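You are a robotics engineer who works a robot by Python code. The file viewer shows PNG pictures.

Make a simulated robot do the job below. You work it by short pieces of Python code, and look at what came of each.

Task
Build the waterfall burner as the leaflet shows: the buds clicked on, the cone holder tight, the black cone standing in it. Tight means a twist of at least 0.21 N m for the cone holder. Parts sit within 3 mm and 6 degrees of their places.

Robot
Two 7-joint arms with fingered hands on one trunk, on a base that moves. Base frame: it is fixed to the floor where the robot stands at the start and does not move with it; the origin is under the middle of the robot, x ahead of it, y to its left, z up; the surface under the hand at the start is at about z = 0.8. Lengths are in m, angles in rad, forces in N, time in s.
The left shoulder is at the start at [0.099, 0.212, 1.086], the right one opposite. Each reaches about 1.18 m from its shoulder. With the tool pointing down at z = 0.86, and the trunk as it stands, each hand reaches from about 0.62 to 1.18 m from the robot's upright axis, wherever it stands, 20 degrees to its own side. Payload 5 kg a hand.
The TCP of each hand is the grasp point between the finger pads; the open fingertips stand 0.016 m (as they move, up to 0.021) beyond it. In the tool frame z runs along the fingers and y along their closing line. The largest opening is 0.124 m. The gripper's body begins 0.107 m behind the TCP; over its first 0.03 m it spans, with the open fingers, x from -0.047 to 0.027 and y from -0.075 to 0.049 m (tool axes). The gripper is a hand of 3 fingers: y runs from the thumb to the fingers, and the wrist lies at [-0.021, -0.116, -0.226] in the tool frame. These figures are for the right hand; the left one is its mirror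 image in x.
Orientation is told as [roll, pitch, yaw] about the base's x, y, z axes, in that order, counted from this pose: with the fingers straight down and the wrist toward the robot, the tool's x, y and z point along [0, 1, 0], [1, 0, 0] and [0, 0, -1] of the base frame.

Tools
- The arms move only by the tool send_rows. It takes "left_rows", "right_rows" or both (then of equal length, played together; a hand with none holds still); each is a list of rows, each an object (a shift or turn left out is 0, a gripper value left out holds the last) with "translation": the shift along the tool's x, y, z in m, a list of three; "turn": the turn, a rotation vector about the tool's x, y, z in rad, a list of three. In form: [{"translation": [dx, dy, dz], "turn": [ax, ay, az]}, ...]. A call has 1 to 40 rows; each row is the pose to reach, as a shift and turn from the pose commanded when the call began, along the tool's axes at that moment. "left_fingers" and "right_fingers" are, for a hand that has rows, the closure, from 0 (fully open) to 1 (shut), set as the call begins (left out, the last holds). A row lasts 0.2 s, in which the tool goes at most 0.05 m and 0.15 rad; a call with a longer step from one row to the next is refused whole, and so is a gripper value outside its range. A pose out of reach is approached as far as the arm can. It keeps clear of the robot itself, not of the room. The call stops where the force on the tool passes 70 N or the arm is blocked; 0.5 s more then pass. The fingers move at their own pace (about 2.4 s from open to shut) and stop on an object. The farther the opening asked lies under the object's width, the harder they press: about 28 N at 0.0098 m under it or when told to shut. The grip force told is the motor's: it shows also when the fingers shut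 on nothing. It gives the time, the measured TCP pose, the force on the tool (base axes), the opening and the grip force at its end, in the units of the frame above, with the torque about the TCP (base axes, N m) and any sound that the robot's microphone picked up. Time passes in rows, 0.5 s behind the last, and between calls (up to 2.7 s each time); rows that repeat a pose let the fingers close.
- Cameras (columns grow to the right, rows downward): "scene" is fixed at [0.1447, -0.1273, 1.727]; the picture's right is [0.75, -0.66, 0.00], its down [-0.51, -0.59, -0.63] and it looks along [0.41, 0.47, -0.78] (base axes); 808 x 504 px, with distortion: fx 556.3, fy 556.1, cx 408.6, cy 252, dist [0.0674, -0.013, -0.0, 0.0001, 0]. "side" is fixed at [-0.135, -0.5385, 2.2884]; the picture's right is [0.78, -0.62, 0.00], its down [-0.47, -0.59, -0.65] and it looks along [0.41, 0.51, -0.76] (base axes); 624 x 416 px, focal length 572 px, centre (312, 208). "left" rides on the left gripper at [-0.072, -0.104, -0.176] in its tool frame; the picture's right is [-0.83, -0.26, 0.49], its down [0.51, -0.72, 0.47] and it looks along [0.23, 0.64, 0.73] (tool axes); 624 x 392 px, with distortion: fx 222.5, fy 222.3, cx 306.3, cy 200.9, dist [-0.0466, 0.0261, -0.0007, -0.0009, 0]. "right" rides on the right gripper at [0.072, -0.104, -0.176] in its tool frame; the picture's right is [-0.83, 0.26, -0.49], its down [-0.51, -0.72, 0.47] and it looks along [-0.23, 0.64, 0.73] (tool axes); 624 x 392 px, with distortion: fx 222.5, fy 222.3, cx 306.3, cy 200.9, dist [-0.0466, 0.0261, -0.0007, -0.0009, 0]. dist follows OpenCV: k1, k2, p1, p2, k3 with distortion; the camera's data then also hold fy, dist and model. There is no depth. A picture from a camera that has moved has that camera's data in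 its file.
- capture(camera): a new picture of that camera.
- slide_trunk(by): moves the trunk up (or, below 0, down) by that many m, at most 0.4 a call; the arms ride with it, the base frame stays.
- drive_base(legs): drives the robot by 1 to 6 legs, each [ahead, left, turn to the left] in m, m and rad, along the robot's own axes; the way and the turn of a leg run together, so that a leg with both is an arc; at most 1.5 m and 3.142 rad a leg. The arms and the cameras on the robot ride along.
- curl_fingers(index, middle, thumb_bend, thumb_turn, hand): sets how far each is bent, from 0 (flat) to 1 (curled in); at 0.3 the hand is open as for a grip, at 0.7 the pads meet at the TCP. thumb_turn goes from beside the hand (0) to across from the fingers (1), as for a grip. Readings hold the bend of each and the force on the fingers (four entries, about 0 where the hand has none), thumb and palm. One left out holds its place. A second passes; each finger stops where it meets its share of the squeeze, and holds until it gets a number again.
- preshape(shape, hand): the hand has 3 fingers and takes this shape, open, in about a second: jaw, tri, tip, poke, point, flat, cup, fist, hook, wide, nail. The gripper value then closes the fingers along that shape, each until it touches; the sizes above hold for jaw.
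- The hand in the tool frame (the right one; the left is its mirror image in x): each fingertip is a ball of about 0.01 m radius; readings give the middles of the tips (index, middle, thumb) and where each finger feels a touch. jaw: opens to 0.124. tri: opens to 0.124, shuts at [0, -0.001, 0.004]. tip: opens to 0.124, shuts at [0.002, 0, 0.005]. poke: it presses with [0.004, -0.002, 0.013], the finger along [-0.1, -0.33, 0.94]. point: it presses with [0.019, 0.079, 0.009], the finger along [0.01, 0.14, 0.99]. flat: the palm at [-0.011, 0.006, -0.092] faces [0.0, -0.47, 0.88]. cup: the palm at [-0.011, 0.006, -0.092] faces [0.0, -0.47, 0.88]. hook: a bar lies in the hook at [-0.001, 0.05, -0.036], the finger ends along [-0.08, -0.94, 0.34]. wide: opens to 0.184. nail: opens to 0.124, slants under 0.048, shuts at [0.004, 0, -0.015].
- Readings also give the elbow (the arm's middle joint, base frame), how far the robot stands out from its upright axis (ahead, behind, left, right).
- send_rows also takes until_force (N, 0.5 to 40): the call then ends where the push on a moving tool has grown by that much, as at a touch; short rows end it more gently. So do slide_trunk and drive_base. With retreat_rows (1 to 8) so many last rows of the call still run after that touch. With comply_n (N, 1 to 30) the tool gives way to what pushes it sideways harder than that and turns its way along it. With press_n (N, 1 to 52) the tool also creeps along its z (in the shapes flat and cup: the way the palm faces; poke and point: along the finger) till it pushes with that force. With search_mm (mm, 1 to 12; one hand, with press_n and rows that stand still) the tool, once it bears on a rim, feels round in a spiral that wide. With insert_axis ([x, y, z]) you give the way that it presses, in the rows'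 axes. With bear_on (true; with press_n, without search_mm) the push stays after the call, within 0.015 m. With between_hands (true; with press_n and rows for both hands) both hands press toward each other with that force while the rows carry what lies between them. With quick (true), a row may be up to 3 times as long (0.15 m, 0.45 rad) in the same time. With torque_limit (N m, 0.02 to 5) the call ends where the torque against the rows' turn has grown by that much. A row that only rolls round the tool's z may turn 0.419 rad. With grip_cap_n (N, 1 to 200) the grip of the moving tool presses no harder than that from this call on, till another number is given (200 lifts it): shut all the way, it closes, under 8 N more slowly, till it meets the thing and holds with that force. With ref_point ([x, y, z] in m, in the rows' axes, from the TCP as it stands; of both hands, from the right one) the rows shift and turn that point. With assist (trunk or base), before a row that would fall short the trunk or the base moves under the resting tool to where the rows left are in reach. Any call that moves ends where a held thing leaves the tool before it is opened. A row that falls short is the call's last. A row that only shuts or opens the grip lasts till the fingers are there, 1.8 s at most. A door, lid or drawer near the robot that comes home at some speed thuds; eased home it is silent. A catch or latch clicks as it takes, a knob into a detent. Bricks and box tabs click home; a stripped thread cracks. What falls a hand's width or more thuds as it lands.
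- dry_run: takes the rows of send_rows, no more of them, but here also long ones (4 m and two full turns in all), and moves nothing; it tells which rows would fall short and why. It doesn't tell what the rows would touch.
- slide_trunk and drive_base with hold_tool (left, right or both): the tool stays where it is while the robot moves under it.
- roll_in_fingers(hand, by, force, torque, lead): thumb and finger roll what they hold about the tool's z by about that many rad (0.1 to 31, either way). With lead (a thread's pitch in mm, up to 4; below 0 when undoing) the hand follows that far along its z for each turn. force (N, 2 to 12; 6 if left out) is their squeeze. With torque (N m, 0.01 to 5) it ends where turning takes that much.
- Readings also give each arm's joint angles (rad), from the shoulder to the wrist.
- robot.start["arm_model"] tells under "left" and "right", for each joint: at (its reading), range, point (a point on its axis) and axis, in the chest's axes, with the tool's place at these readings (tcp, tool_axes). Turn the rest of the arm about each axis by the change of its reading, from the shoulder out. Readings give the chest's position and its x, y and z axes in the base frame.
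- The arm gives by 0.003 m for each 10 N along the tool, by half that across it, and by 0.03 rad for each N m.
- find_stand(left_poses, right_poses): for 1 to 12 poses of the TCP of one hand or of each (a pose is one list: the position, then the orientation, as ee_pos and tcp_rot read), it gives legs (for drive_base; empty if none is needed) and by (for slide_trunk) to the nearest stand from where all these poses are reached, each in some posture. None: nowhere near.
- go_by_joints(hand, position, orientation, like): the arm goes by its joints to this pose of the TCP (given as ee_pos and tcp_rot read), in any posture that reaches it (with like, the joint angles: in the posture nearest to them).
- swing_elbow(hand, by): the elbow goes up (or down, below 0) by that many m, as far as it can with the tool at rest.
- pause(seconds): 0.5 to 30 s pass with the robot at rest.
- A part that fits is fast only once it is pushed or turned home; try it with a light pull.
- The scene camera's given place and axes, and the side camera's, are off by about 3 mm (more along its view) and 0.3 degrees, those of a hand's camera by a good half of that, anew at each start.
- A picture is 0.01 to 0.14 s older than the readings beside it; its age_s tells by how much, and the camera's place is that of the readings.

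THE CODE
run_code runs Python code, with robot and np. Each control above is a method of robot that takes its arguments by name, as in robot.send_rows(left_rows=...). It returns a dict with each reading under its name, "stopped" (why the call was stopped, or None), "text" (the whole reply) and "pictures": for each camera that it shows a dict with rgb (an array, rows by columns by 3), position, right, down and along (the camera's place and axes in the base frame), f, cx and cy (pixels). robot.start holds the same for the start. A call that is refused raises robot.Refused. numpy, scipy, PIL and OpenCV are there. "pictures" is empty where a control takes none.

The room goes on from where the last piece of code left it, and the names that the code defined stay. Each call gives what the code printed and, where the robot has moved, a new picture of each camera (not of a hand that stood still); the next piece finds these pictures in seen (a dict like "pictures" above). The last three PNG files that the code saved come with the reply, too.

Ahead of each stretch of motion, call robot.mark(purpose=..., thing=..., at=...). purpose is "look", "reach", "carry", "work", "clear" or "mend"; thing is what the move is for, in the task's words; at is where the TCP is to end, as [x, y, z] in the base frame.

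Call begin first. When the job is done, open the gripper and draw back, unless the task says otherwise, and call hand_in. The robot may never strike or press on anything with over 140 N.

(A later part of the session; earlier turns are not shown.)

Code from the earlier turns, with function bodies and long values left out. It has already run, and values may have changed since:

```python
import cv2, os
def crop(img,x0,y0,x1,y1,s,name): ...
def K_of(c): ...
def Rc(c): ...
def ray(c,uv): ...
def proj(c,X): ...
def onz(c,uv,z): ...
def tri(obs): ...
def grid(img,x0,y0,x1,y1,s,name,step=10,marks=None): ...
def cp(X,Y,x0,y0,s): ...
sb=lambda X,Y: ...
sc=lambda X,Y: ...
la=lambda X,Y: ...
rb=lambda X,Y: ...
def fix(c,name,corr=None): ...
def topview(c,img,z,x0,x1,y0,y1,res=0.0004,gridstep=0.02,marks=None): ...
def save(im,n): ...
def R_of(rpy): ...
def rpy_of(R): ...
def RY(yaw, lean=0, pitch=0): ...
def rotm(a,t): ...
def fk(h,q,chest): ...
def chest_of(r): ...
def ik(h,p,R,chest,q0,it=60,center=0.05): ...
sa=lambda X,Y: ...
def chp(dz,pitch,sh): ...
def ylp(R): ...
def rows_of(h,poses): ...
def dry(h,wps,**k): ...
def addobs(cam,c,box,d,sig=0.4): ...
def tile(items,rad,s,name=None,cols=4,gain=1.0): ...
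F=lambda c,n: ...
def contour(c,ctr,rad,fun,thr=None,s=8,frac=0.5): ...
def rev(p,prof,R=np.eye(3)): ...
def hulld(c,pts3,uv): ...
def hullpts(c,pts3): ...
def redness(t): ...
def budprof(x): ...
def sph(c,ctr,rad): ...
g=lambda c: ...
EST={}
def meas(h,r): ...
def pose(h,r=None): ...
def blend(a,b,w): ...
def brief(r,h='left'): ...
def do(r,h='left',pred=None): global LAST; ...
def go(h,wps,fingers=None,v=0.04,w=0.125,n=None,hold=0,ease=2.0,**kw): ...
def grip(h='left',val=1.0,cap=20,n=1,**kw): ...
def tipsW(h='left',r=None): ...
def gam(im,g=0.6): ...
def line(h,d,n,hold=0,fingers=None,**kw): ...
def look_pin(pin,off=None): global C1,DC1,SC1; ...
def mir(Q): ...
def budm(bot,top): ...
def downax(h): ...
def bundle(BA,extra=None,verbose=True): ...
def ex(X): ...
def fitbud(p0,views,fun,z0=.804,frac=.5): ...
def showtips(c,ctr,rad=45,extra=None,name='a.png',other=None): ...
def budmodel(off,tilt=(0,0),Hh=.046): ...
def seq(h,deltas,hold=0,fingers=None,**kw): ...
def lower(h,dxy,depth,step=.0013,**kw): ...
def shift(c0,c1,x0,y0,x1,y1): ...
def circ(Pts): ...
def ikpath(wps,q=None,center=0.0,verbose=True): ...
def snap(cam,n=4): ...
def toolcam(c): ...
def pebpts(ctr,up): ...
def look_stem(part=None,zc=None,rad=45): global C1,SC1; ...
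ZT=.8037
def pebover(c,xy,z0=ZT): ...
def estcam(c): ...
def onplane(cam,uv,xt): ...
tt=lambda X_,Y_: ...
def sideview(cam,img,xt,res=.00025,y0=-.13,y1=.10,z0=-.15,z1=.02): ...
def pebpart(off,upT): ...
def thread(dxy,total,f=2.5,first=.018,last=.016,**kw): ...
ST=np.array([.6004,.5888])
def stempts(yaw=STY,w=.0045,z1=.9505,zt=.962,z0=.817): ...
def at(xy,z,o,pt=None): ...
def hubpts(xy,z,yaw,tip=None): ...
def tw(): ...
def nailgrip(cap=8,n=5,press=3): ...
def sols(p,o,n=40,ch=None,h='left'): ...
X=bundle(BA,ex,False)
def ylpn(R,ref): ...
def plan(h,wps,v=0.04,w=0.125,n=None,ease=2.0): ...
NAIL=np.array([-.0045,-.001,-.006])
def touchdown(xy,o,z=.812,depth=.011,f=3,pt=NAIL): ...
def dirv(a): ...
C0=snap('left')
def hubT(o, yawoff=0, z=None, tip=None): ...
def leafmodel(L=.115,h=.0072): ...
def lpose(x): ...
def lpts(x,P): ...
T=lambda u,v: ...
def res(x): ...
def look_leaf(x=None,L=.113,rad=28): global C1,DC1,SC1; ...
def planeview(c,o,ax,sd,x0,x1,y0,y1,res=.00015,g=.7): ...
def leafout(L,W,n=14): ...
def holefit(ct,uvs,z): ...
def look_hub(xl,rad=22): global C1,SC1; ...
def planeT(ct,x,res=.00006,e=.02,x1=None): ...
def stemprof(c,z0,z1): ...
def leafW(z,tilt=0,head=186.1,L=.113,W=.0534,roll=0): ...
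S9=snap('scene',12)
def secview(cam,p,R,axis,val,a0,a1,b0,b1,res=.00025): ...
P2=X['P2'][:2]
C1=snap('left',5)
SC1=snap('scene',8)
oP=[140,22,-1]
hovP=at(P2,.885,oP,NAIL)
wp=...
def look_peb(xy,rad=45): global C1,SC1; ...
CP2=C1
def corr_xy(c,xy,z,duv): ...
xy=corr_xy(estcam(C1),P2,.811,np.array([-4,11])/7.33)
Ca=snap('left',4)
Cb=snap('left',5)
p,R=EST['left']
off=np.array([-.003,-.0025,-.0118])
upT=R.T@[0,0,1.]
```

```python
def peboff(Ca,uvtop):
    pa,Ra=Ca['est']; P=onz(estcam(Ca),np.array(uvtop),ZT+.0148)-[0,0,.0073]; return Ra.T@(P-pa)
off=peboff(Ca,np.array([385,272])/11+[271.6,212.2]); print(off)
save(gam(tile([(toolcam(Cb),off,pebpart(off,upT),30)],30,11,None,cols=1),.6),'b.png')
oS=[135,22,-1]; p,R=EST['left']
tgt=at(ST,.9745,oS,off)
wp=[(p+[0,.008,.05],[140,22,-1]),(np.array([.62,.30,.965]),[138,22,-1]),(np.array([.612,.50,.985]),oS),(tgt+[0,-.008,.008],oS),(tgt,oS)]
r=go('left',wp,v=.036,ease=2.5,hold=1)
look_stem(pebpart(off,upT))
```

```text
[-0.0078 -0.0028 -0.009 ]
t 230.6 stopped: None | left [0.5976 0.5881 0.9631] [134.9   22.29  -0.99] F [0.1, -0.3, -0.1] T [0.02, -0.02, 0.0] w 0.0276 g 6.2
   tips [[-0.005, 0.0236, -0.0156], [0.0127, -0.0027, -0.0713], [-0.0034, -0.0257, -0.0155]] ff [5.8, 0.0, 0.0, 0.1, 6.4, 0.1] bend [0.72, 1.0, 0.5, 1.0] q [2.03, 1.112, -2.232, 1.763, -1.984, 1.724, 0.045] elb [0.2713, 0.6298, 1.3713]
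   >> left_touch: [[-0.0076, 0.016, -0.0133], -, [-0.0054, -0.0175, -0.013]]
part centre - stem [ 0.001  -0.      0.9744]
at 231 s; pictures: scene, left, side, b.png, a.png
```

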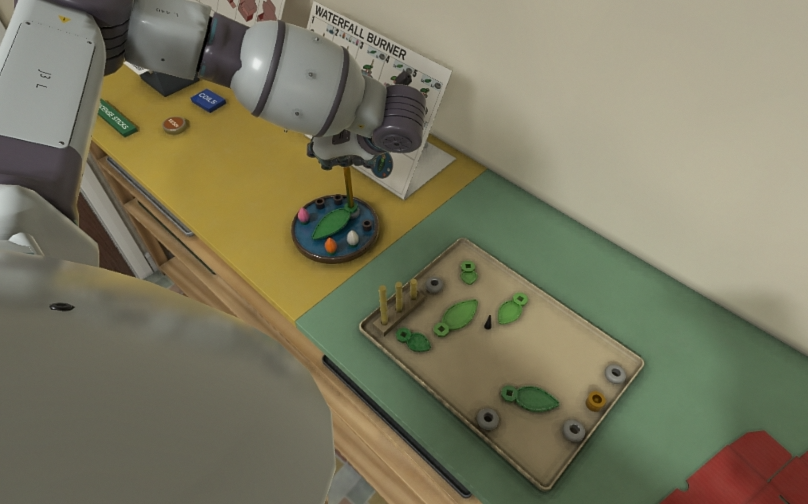

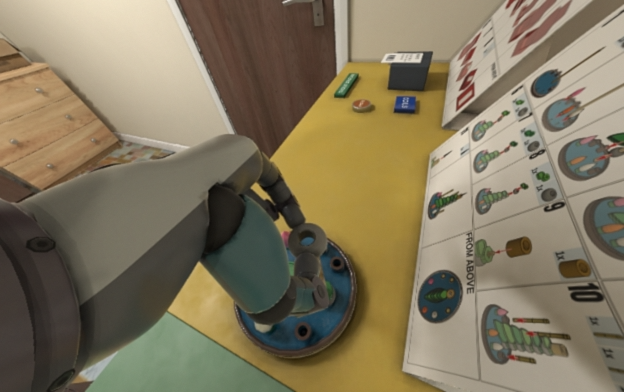

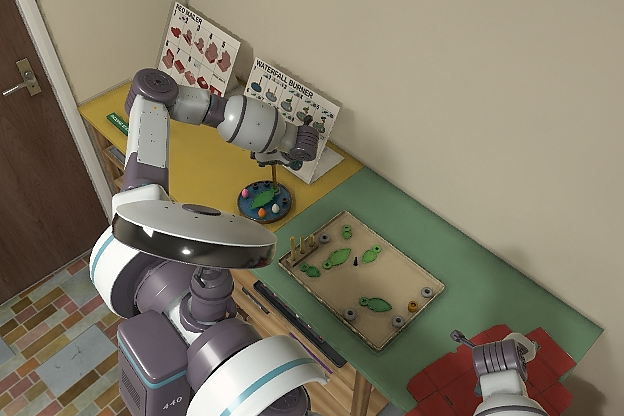

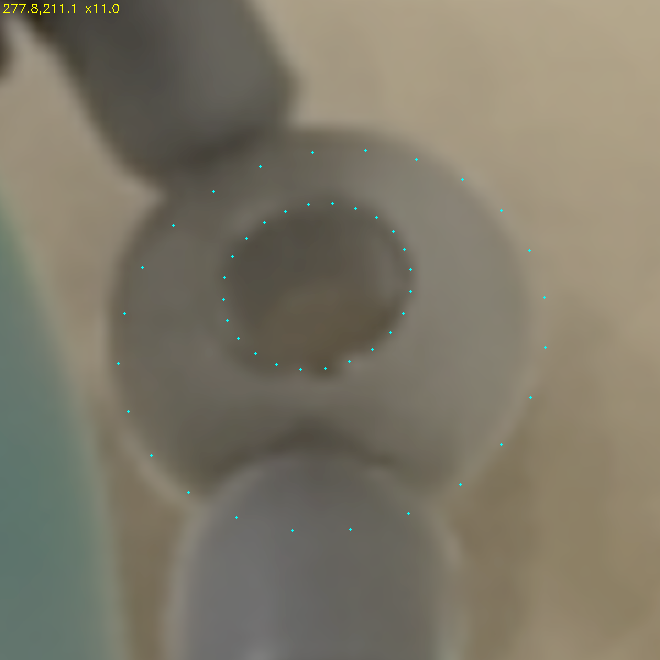

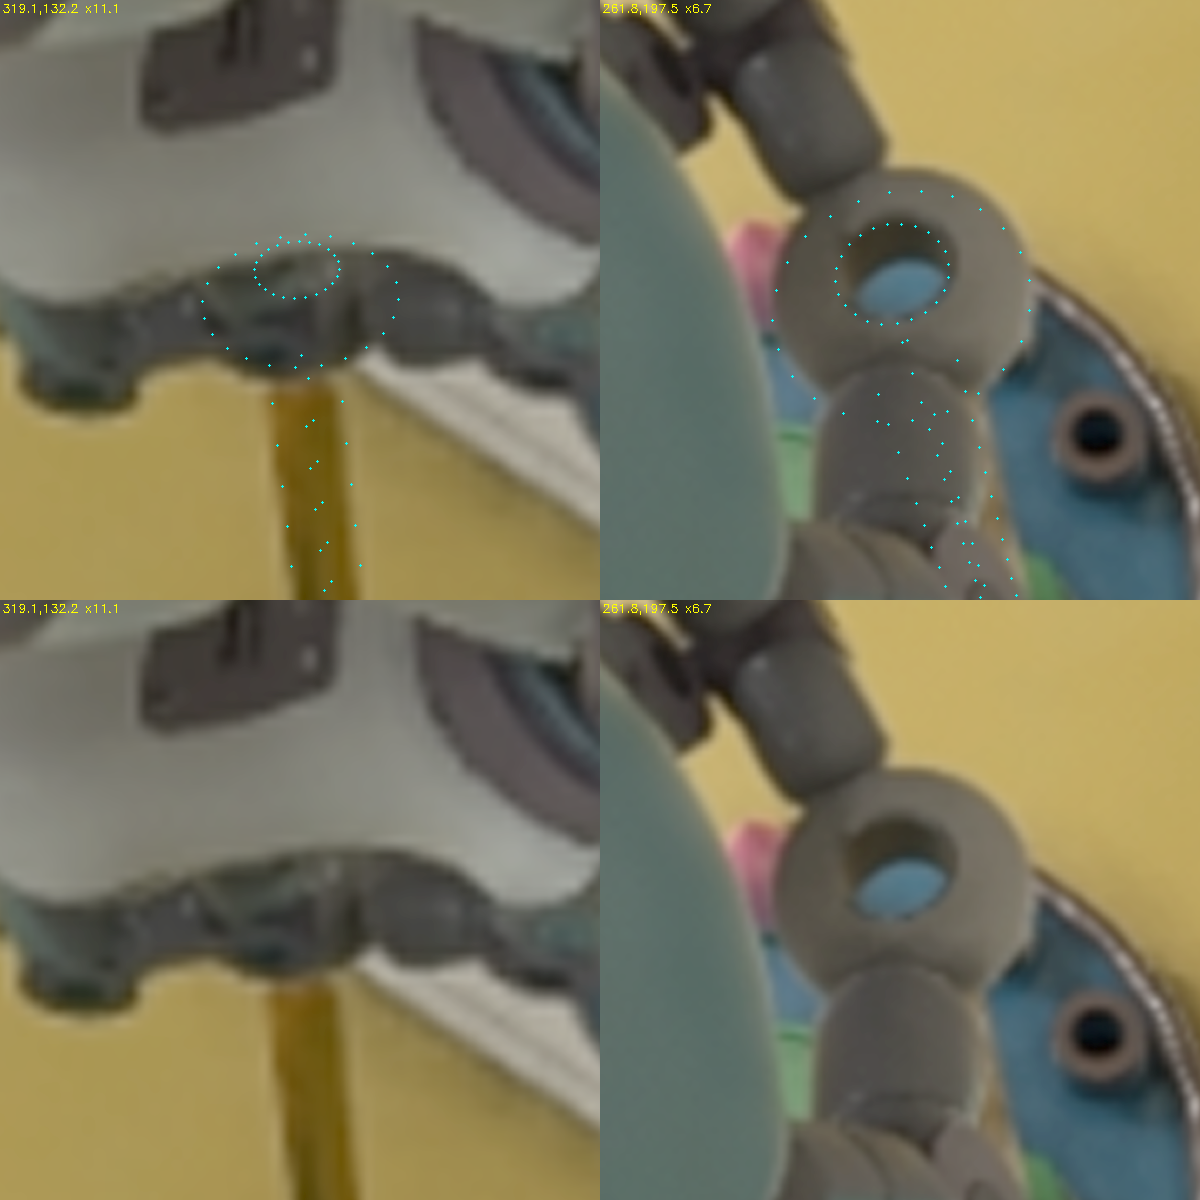

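```python
r=thread((-.0007,-.0002),.134,f=3.5); tw()
p,R=EST['left']; print(p+R@off)
look_stem(pebpart(off,upT))
```

```text
t 238.2 stopped: stopped in row 34 (left hand): the force on the tool changed by as much as was asked; the commanded pose now lies on the row's line, as far along as the tool got | left [0.5972 0.5872 0.834 ] [134.9   22.4   -0.99] F [-0.7, 0.0, 0.3] T [-0.02, -0.04, 0.02] w 0.0256 g 5.9
   tips [[-0.0047, 0.0227, -0.0137], [0.0127, -0.0027, -0.0713], [-0.0027, -0.0249, -0.0173]] ff [5.4, 0.0, 0.0, 0.0, 5.7, 0.0] bend [0.72, 1.0, 0.5, 1.0] q [1.761, 1.023, -2.175, 1.616, -2.054, 1.569, 0.12] elb [0.3055, 0.607, 1.305]
   >> left_touch: [[-0.0066, 0.0147, -0.0135], -, [-0.0065, -0.0162, -0.0131]]
   >> stopped in row 34 (left hand): the force on the tool changed by as much as was asked; the commanded pose now lies on the row's line, as far along as the tool got
down 0.1292 of 0.134
   touch world [[0.5876, 0.5981, 0.8492], None, [0.6096, 0.5764, 0.8483]] tips z [0.8488 0.8506]
[0.602  0.5878 0.8452]
part centre - stem [ 0.0016 -0.001   0.8452]
at 238 s; pictures: scene, left, side, a.png
```

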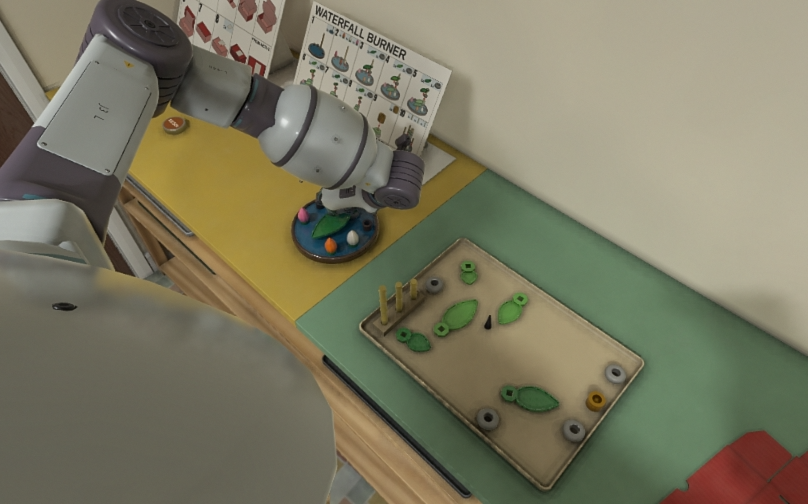

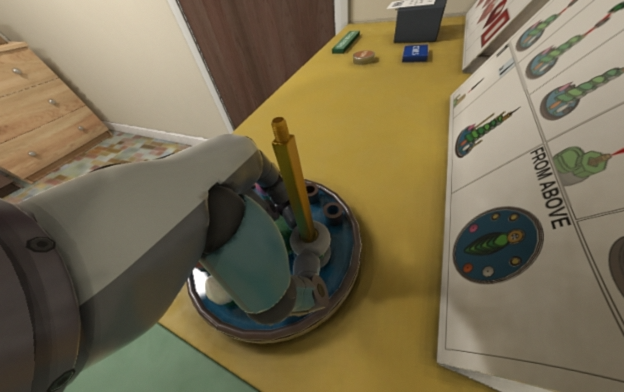

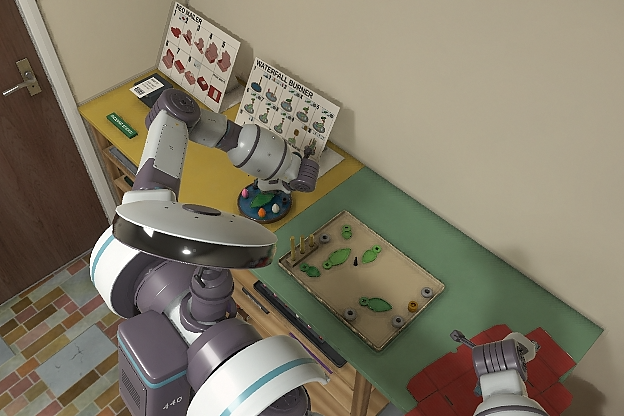

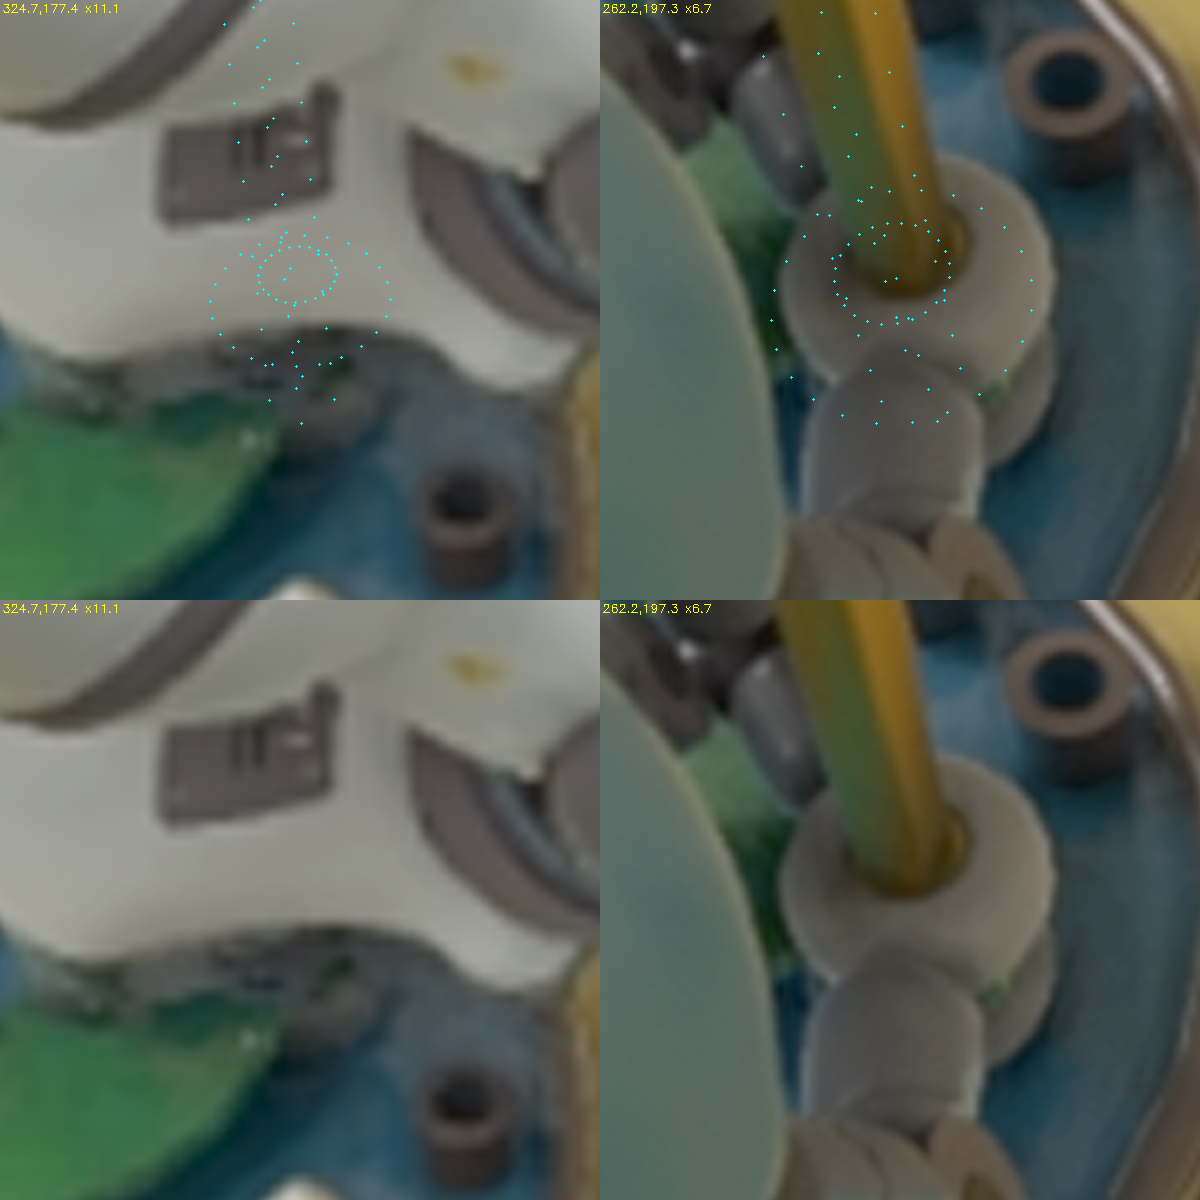

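```python
c=estcam(CP2); ca=estcam(Ca)
im=tile([(ca,np.r_[X['L4'][:2]-[.03,.005],.807],None,66),(ca,np.r_[X['L2'][:2]+[.04,0],.807],None,56),(ca,np.r_[X['L6'][:2]-.01,.807],None,34)],66,4.5,None,cols=3); save(gam(im,.7),'a.png')
def leafview(c,name,head,L,z=.8092):
    a=np.r_[dirv(head),0]; return planeview(c,np.r_[X[name][:2],z],a,np.cross([0,0,1],a),-.025,L+.02,-.04,.04,.0002)
ims=[leafview(k,'L2',1.7,.101) for k in (c,F(C0,'left'),F(S9,'scene'))]
save(np.vstack(ims),'b.png')
```

```text
at 238 s; pictures: a.png, b.png
```

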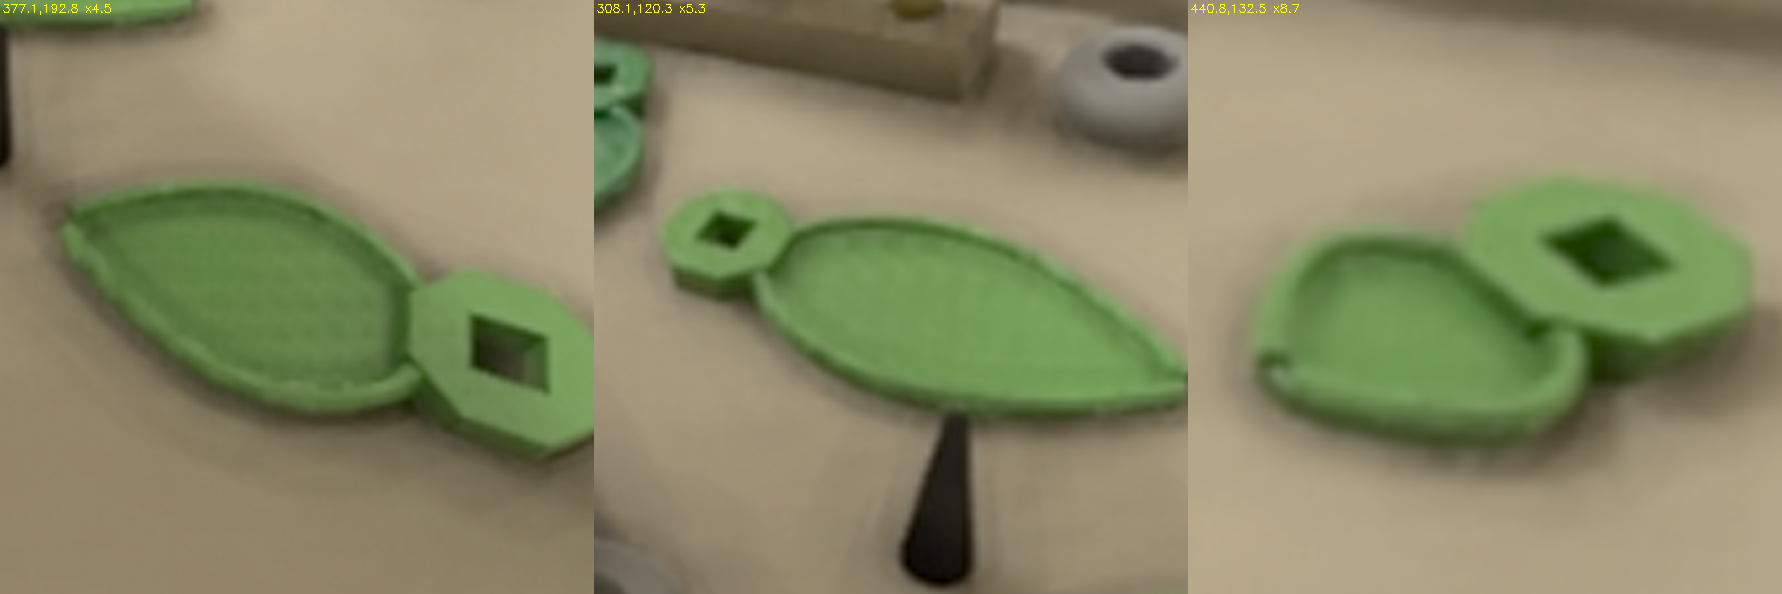

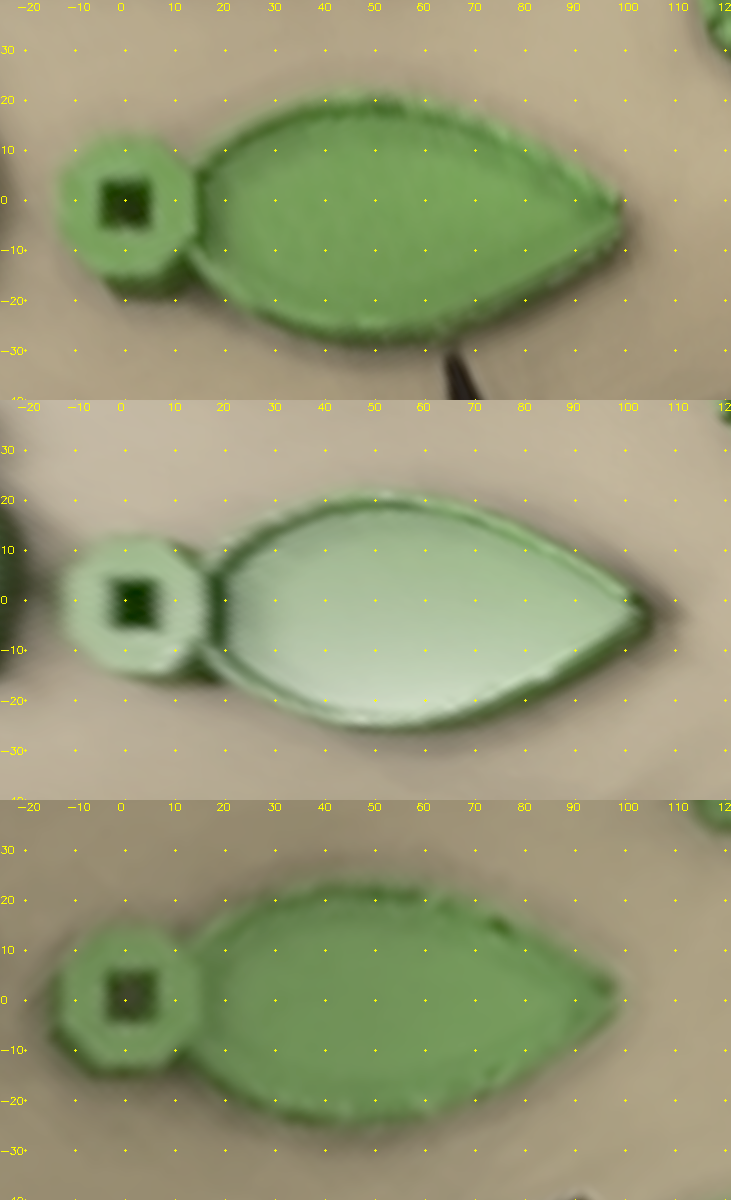

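```python
p,R=EST['left']
g2=X['L2'][:2]+dirv(1.2)*.034+[0,-.0004]; o2=[267,0,-1]
hov=at(g2,.862,o2,NAIL)
wp=[(p+[0,0,.135],[135,22,-1]),(np.array([.605,.555,1.0]),[145,18,-1]),(np.array([.625,.38,.985]),[205,6,-1]),(np.array([.60,.26,.92]),[258,0,-1]),(hov,o2)]
ikpath([('a',p_,o_) for p_,o_ in wp])
dry('left',wp)
```

```text
a err 0.0000 margin 0.24 [ 1.97  1.13 -2.13  1.77 -2.01  1.77  0.02] elbow [0.26 0.63 1.36]
a err 0.0000 margin 0.13 [ 1.98  1.07 -2.07  1.69 -1.8   1.87  0.11] elbow [0.29 0.62 1.36]
a err 0.0000 margin 0.08 [ 1.81  0.89 -1.85  1.39 -1.06  1.77  0.95] elbow [0.36 0.56 1.33]
a err 0.0000 margin 0.29 [ 1.7   1.04 -1.83  1.69 -0.98  1.    1.72] elbow [0.3  0.61 1.3 ]
a err 0.0000 margin 0.70 [ 1.63  1.03 -1.87  1.71 -1.03  0.8   1.83] elbow [0.3  0.6  1.28]
25 rows: every row is in reach
left fingertips at the last pose, as now bent (base frame): [[0.582, 0.225, 0.87], [0.602, 0.25, 0.926], [0.587, 0.272, 0.872]]
at 238 s; pictures: scene, side
```

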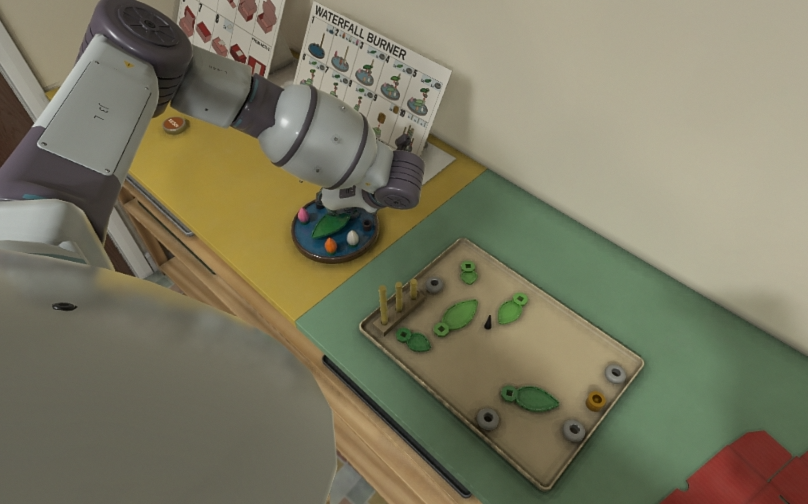

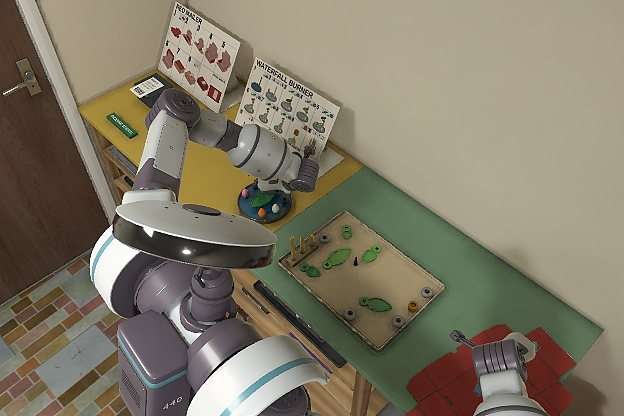

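```python
def go(h,wps,fingers=None,v=0.04,w=0.125,n=None,hold=0,ease=2.0,pre=0,**kw):
    ps=plan(h,wps,v,w,n,ease); ps=[EST[h]]*pre+ps+[ps[-1]]*hold
    a={h+'_rows':rows_of(h,ps)}
    if fingers is not None: a[h+'_fingers']=fingers
    return do(robot.send_rows(**a,**kw),h,ps[-1])
robot.mark(purpose='clear',thing='second pebble',at=(p+[0,0,.135]).round(4).tolist())
r=go('left',[(p+[0,0,.06],[135,22.3,-1])],fingers=0.62,v=.025,pre=2)
robot.mark(purpose='reach',thing='second leaf',at=at(g2,ZT,o2,NAIL).round(4).tolist())
r=go('left',wp,hold=1,ease=1.5)
C1=snap('left',6); SC1=snap('scene',10); DC1=snap('side',10); RC=snap('right',4)
cone=X['conetip']; p,R=EST['left']; print('cone in tool',R.T@(cone-p))
cl=estcam(C1)
def leafF(name,head,L,W,z=.811,xy=None):
    M=np.vstack([leafmodel(L),leafout(L,W)]); return M@RY(head-90,0,0).T+np.r_[X[name][:2] if xy is None else xy,z]
LW=leafF('L2',1.2,.099,.0465)
save(gam(tile([(cl,np.r_[g2,.81],LW,60),(F(SC1,'scene'),np.r_[g2,.85],LW,45),(F(DC1,'side'),np.r_[g2,.85],LW,36)],60,4.5,None,cols=3),.7),'a.png')
save(RC['rgb'],'b.png')
```

```text
t 241.0 stopped: None | left [0.5957 0.5879 0.8932] [134.95  22.29  -0.87] F [0.5, 0.0, 0.7] T [0.01, -0.02, 0.0] w 0.0484 g 0.0
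   tips [[-0.0023, 0.0338, -0.0143], [0.0126, -0.0046, -0.0569], [-0.0028, -0.034, -0.0172]] ff [0.0, 0.1, 0.1, 0.0, 0.1, 0.0] bend [0.64, 0.93, 0.45, 1.0] q [1.845, 1.084, -2.145, 1.696, -2.046, 1.662, 0.079] elb [0.2831, 0.6197, 1.3284]
t 246.2 stopped: None | left [0.5891 0.2467 0.8566] [-93.23   0.4   -0.74] F [-1.2, 0.1, 0.5] T [0.03, -0.01, 0.03] w 0.0475 g 0.0
   tips [[-0.0023, 0.0338, -0.0143], [0.0126, -0.0046, -0.0569], [-0.0028, -0.034, -0.0172]] ff [0.0, 0.0, 0.0, 0.0, 0.1, 0.0] bend [0.64, 0.93, 0.45, 1.0] q [1.649, 1.019, -1.908, 1.7, -1.009, 0.798, 1.812] elb [0.3053, 0.5983, 1.2858]
cone in tool [0.0393 0.0485 0.0144]
at 246 s; pictures: scene, left, side, a.png, b.png
```

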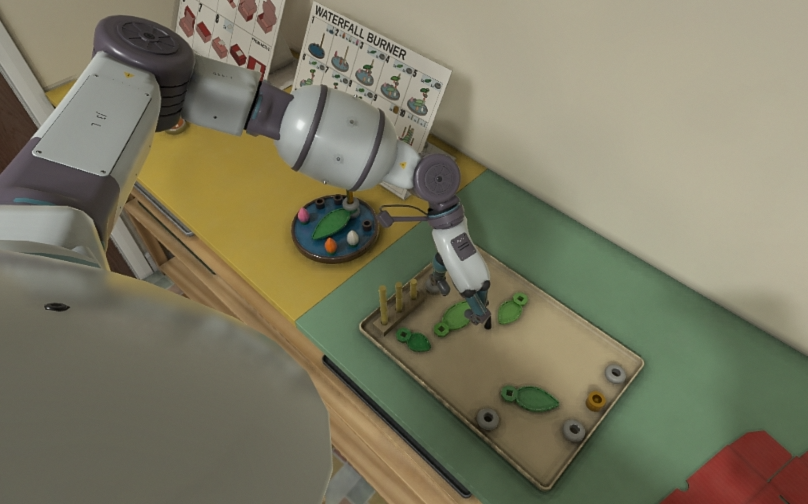

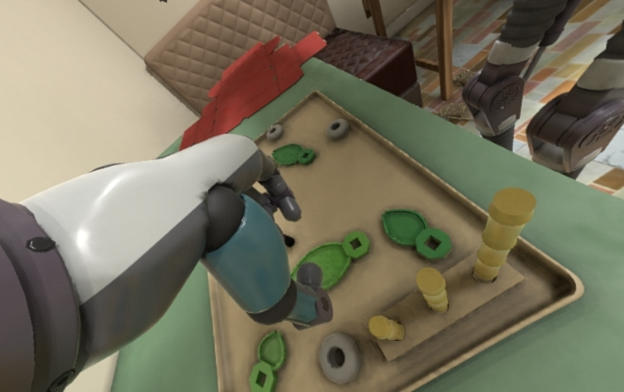

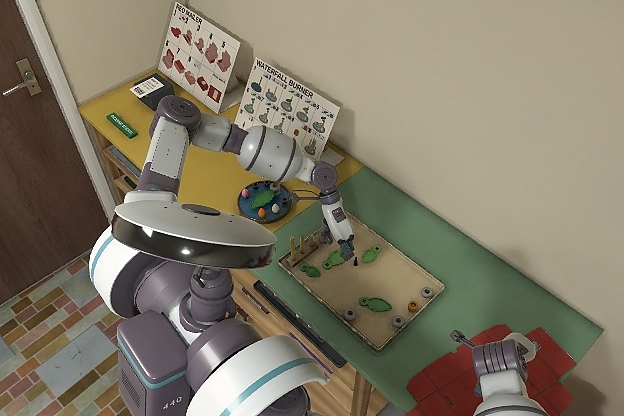

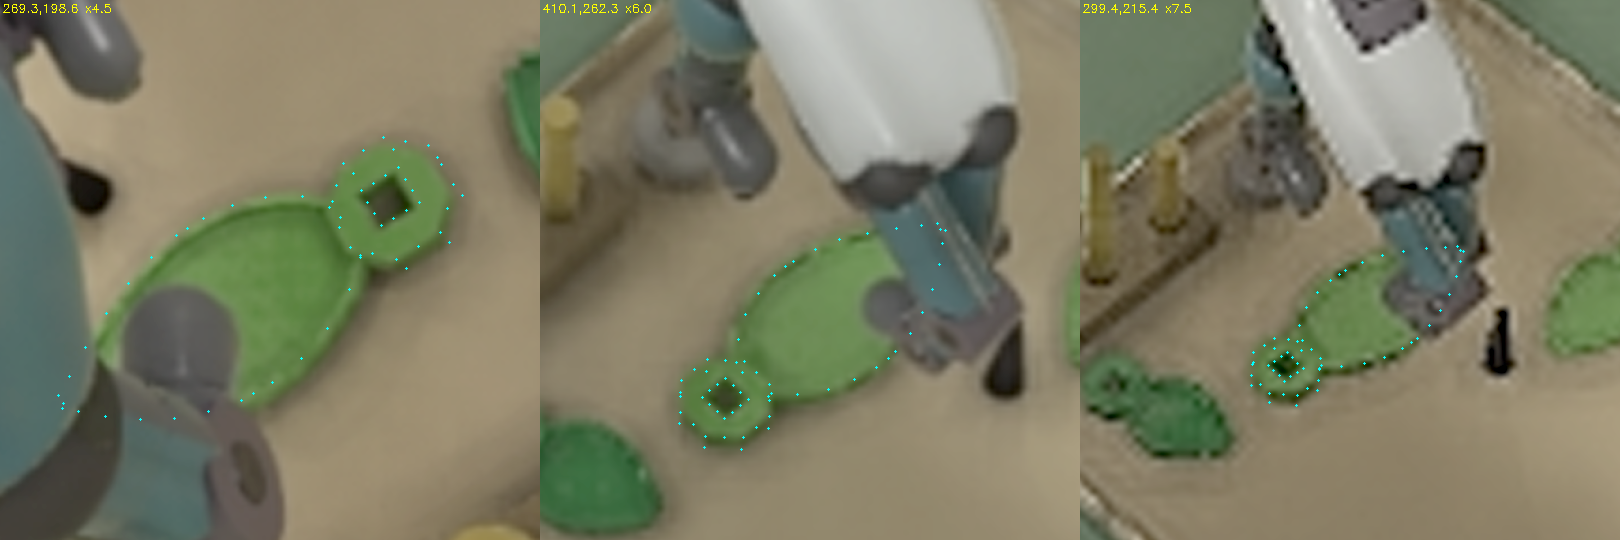

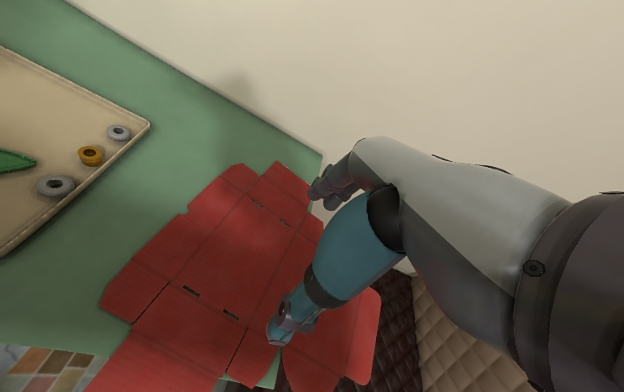

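```python
cs=F(SC1,'scene'); cd=F(DC1,'side')
for nm,c,uv in [('mid scene',cs,np.array([1009-540,245])/6+[410.1,262.3]),('mid side',cd,np.array([1489-1080,247])/7.5+[299.4,215.4]),('idx scene',cs,np.array([1021-540,312])/6+[410.1,262.3])]:
    for z in (.885,.895):
        q=R.T@(onz(c,uv,z)-p); print(nm,q.round(4),round(.78*q[0]+.62*q[1],4))
print(.78*.0393+.62*.0485)
hc_=onz(cl,np.array([385,201])/4.5+[269.3,198.6],.811); print(hc_-np.r_[X['L2'][:2],0])
```

```text
mid scene [ 0.0322  0.0453 -0.0281] 0.0532
mid scene [ 0.0267  0.0497 -0.038 ] 0.0516
mid side [ 0.0328  0.0432 -0.0282] 0.0524
mid side [ 0.0277  0.0489 -0.038 ] 0.052
idx scene [ 0.0188  0.0649 -0.0278] 0.0549
idx scene [ 0.0135  0.069  -0.0377] 0.0533
0.060724
[0.0015 0.0005 0.811 ]
at 246 s; pictures: none, as the robot has not moved
```

```python
xy=g2+[.001,.0004]
r=go('left',[(at(xy,.822,o2,NAIL),o2)],v=.012)
r=touchdown(xy,o2,z=.810,depth=.010)
r=nailgrip(cap=7,n=6,press=5)
Ca=snap('left',5); SC1=snap('scene',6)
cl=estcam(Ca)
save(gam(tile([(cl,np.r_[g2,.81],LW,55),(F(SC1,'scene'),np.r_[g2,.82],LW,40)],55,6,None,cols=2),.7),'a.png')
```

```text
t 247.9 stopped: None | left [0.5919 0.2452 0.8146] [-93.28   0.06  -1.2 ] F [0.2, -0.7, -0.6] T [0.03, 0.02, 0.01] w 0.0475 g 0.1
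   tips [[-0.0023, 0.0338, -0.0143], [0.0126, -0.0046, -0.0569], [-0.0028, -0.034, -0.0172]] ff [0.1, 0.0, 0.1, 0.1, 0.0, 0.0] bend [0.64, 0.93, 0.45, 1.0] q [1.58, 0.99, -1.897, 1.644, -0.995, 0.763, 1.749] elb [0.3123, 0.5965, 1.2639]
t 250.3 stopped: stopped in row 9 (left hand): the force on the tool changed by as much as was asked; the commanded pose now lies on the row's line, as far along as the tool got | left [0.5907 0.2453 0.7993] [-92.76   0.06  -1.26] F [0.2, 0.6, 1.5] T [-0.05, 0.03, 0.01] w 0.047 g 0.1
   tips [[-0.0028, 0.0329, -0.0156], [0.0126, -0.0046, -0.0569], [-0.0028, -0.034, -0.0172]] ff [1.6, 0.1, 0.0, 0.0, 0.1, 0.0] bend [0.64, 0.93, 0.45, 1.0] q [1.552, 0.977, -1.892, 1.623, -0.99, 0.747, 1.735] elb [0.318, 0.5892, 1.2519]
   >> left_touch: [[-0.0081, 0.0288, -0.004], -, -]
   >> stopped in row 9 (left hand): the force on the tool changed by as much as was asked; the commanded pose now lies on the row's line, as far along as the tool got
   touch world [[0.5812, 0.217, 0.8039], None, None] tips z [0.8156 0.8158]
t 252.5 stopped: None | left [0.5905 0.2461 0.7998] [-92.76   0.11  -1.15] F [0.4, -1.7, 5.3] T [-0.02, -0.01, -0.03] w 0.0401 g 6.9
   tips [[-0.0037, 0.0294, -0.0142], [0.0132, -0.0031, -0.0702], [-0.0034, -0.0309, -0.0165]] ff [8.2, 0.0, 0.0, 0.1, 6.6, 0.0] bend [0.68, 1.0, 0.5, 1.0] q [1.552, 0.979, -1.892, 1.623, -0.991, 0.747, 1.733] elb [0.312, 0.5918, 1.2528]
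   >> left_mean force: [0.4, -0.57, 5.13]
   >> left_touch: [[-0.002, 0.0236, -0.0087], -, [0.0017, -0.0229, -0.0074]]
   touch world [[0.5874, 0.2228, 0.809], None, [0.5933, 0.269, 0.8067]] tips z [0.8146 0.8157]
at 253 s; pictures: scene, left, side, a.png
```

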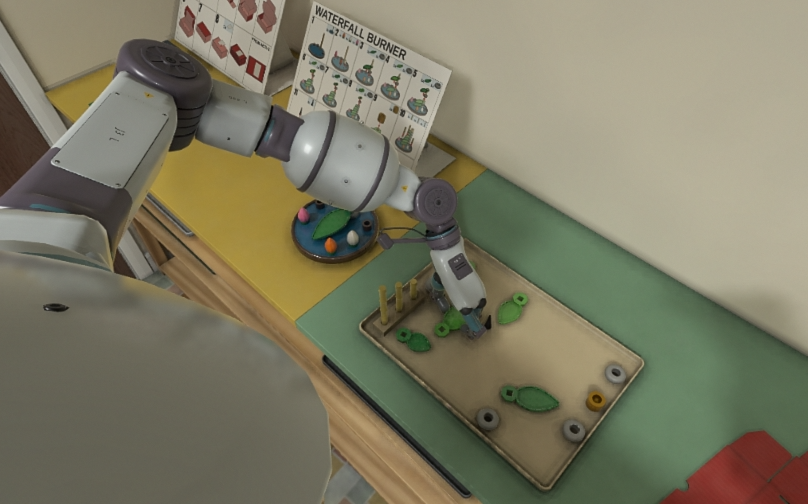

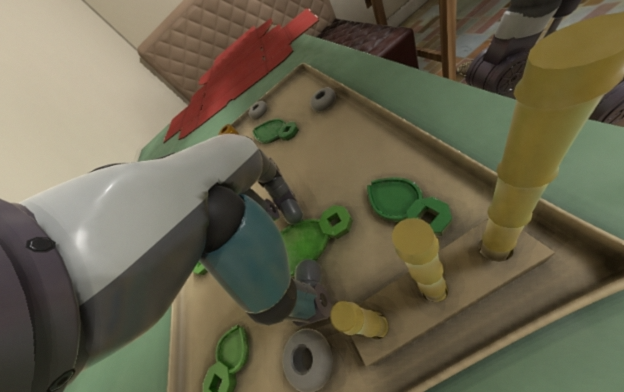

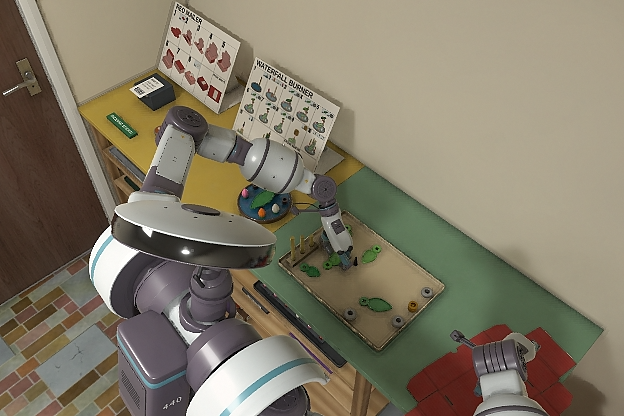

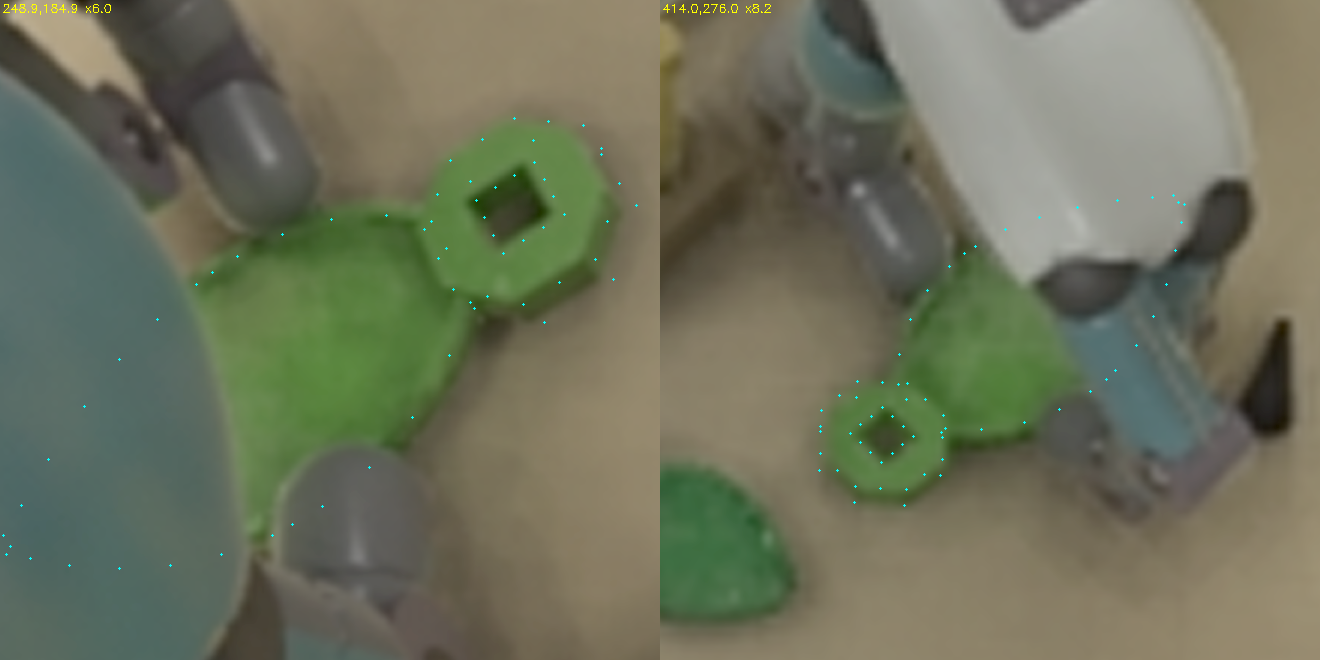

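```python
robot.mark(purpose='carry',thing='second leaf',at=[.563,.586,.93])
r=seq('left',[[0,0,d] for d in (.001,.0025,.0045,.007,.010,.014,.017)],hold=3); tw()
Cb=snap('left',5); SC1=snap('scene',8); o_=np.array([-.03,0,-.01])
p,R=EST['left']; pa,Ra=Ca['est']; LT=(leafF('L2',1.2,.099,.0465,xy=X['L2'][:2]+[.0012,0])-pa)@Ra
save(gam(tile([(toolcam(Ca),o_,LT,50),(toolcam(Cb),o_,LT,50),(F(SC1,'scene'),np.r_[g2,.83],LT@R.T+p,36)],50,5.5,None,cols=3),.7),'a.png')
```

```text
t 254.6 stopped: None | left [0.5909 0.2468 0.8146] [-92.88   0.11  -1.15] F [0.0, 1.0, -0.5] T [0.0, 0.01, -0.01] w 0.0393 g 7.2
   tips [[-0.0037, 0.0294, -0.0142], [0.0132, -0.0031, -0.0702], [-0.0034, -0.0309, -0.0165]] ff [6.0, 0.1, 0.0, 0.0, 6.1, 0.0] bend [0.68, 1.0, 0.5, 1.0] q [1.573, 0.991, -1.89, 1.646, -1.0, 0.759, 1.758] elb [0.3112, 0.5957, 1.262]
   >> left_mean force: [-0.17, -0.45, -0.59]
   >> left_touch: [[0.0002, 0.0226, -0.0078], -, [0.0017, -0.0239, -0.0063]]
   touch world [[0.5898, 0.224, 0.8239], None, [0.5936, 0.2704, 0.8215]] tips z [0.8305 0.8316]
at 255 s; pictures: scene, left, side, a.png
```

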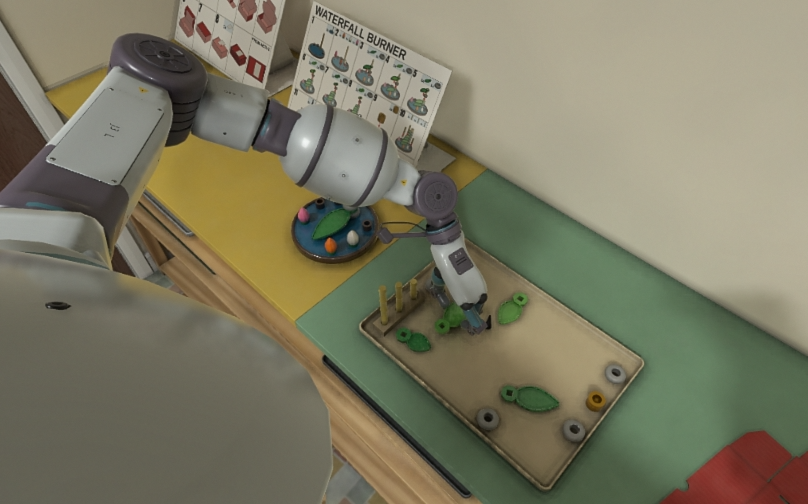

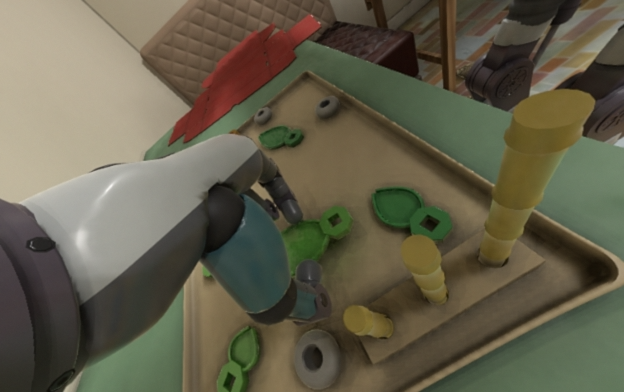

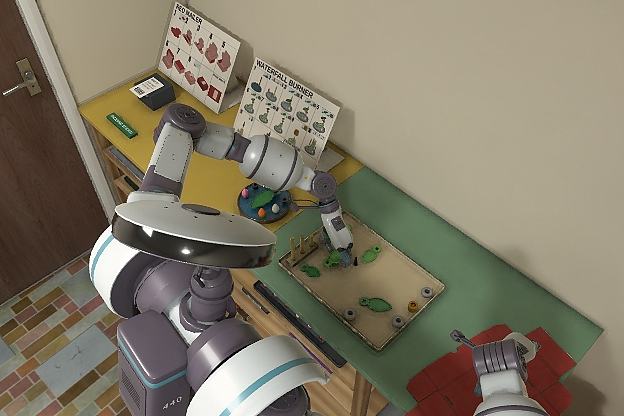

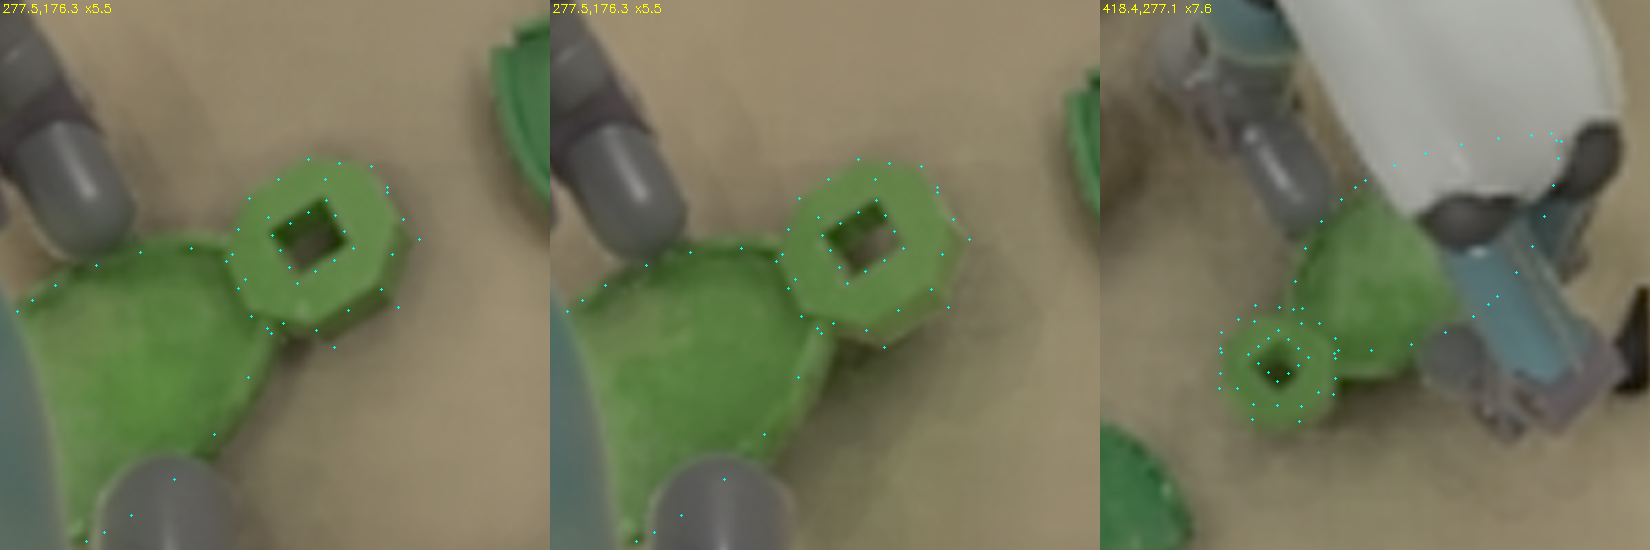

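```python
r=do(robot.pause(seconds=2)); tw()
Cc=snap('left',8)
def shift_px(A,B,uv,rad=22):
    x0,y0=int(uv[0]-rad),int(uv[1]-rad)
    def g(c):
        im=c['rgb'][y0:y0+2*rad,x0:x0+2*rad].astype(np.float32); return cv2.GaussianBlur(np.clip(im[...,1]-im[...,0],0,40),(0,0),.8)
    W_=np.eye(2,3,dtype=np.float32)
    cc,W_=cv2.findTransformECC(g(A),g(B),W_,cv2.MOTION_TRANSLATION,(3,100,1e-6)); return W_[:,2].round(2),round(cc,3)
print(shift_px(Ca,Cb,(334,219)),shift_px(Cb,Cc,(334,219)))
save(gam(tile([(toolcam(Cb),o_,LT,50),(toolcam(Cc),o_,LT,50)],50,6.5,None,cols=2),.7),'a.png')
```

```text
t 256.6 stopped: None | left [0.5908 0.2468 0.8145] [-92.76   0.11  -1.15] F [0.0, 0.2, 0.2] T [-0.01, 0.01, 0.0] w 0.0393 g 7.2
   tips [[-0.0037, 0.0294, -0.0142], [0.0132, -0.0031, -0.0702], [-0.0034, -0.0309, -0.0165]] ff [6.1, 0.1, 0.1, 0.0, 6.1, 0.0] bend [0.68, 1.0, 0.5, 1.0] q [1.573, 0.991, -1.89, 1.646, -1.0, 0.759, 1.756] elb [0.3129, 0.5915, 1.2603]
   >> left_mean force: [0.09, 0.01, -0.6]
   >> left_touch: [[0.0004, 0.0231, -0.0084], -, [0.002, -0.0249, -0.006]]
   touch world [[0.5901, 0.2239, 0.8234], None, [0.594, 0.2717, 0.82]] tips z [0.8293 0.8304]
(array([0.87, 0.65], dtype=float32), 0.997) (array([-0.05,  0.05], dtype=float32), 1.0)
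at 257 s; pictures: scene, side, a.png
```

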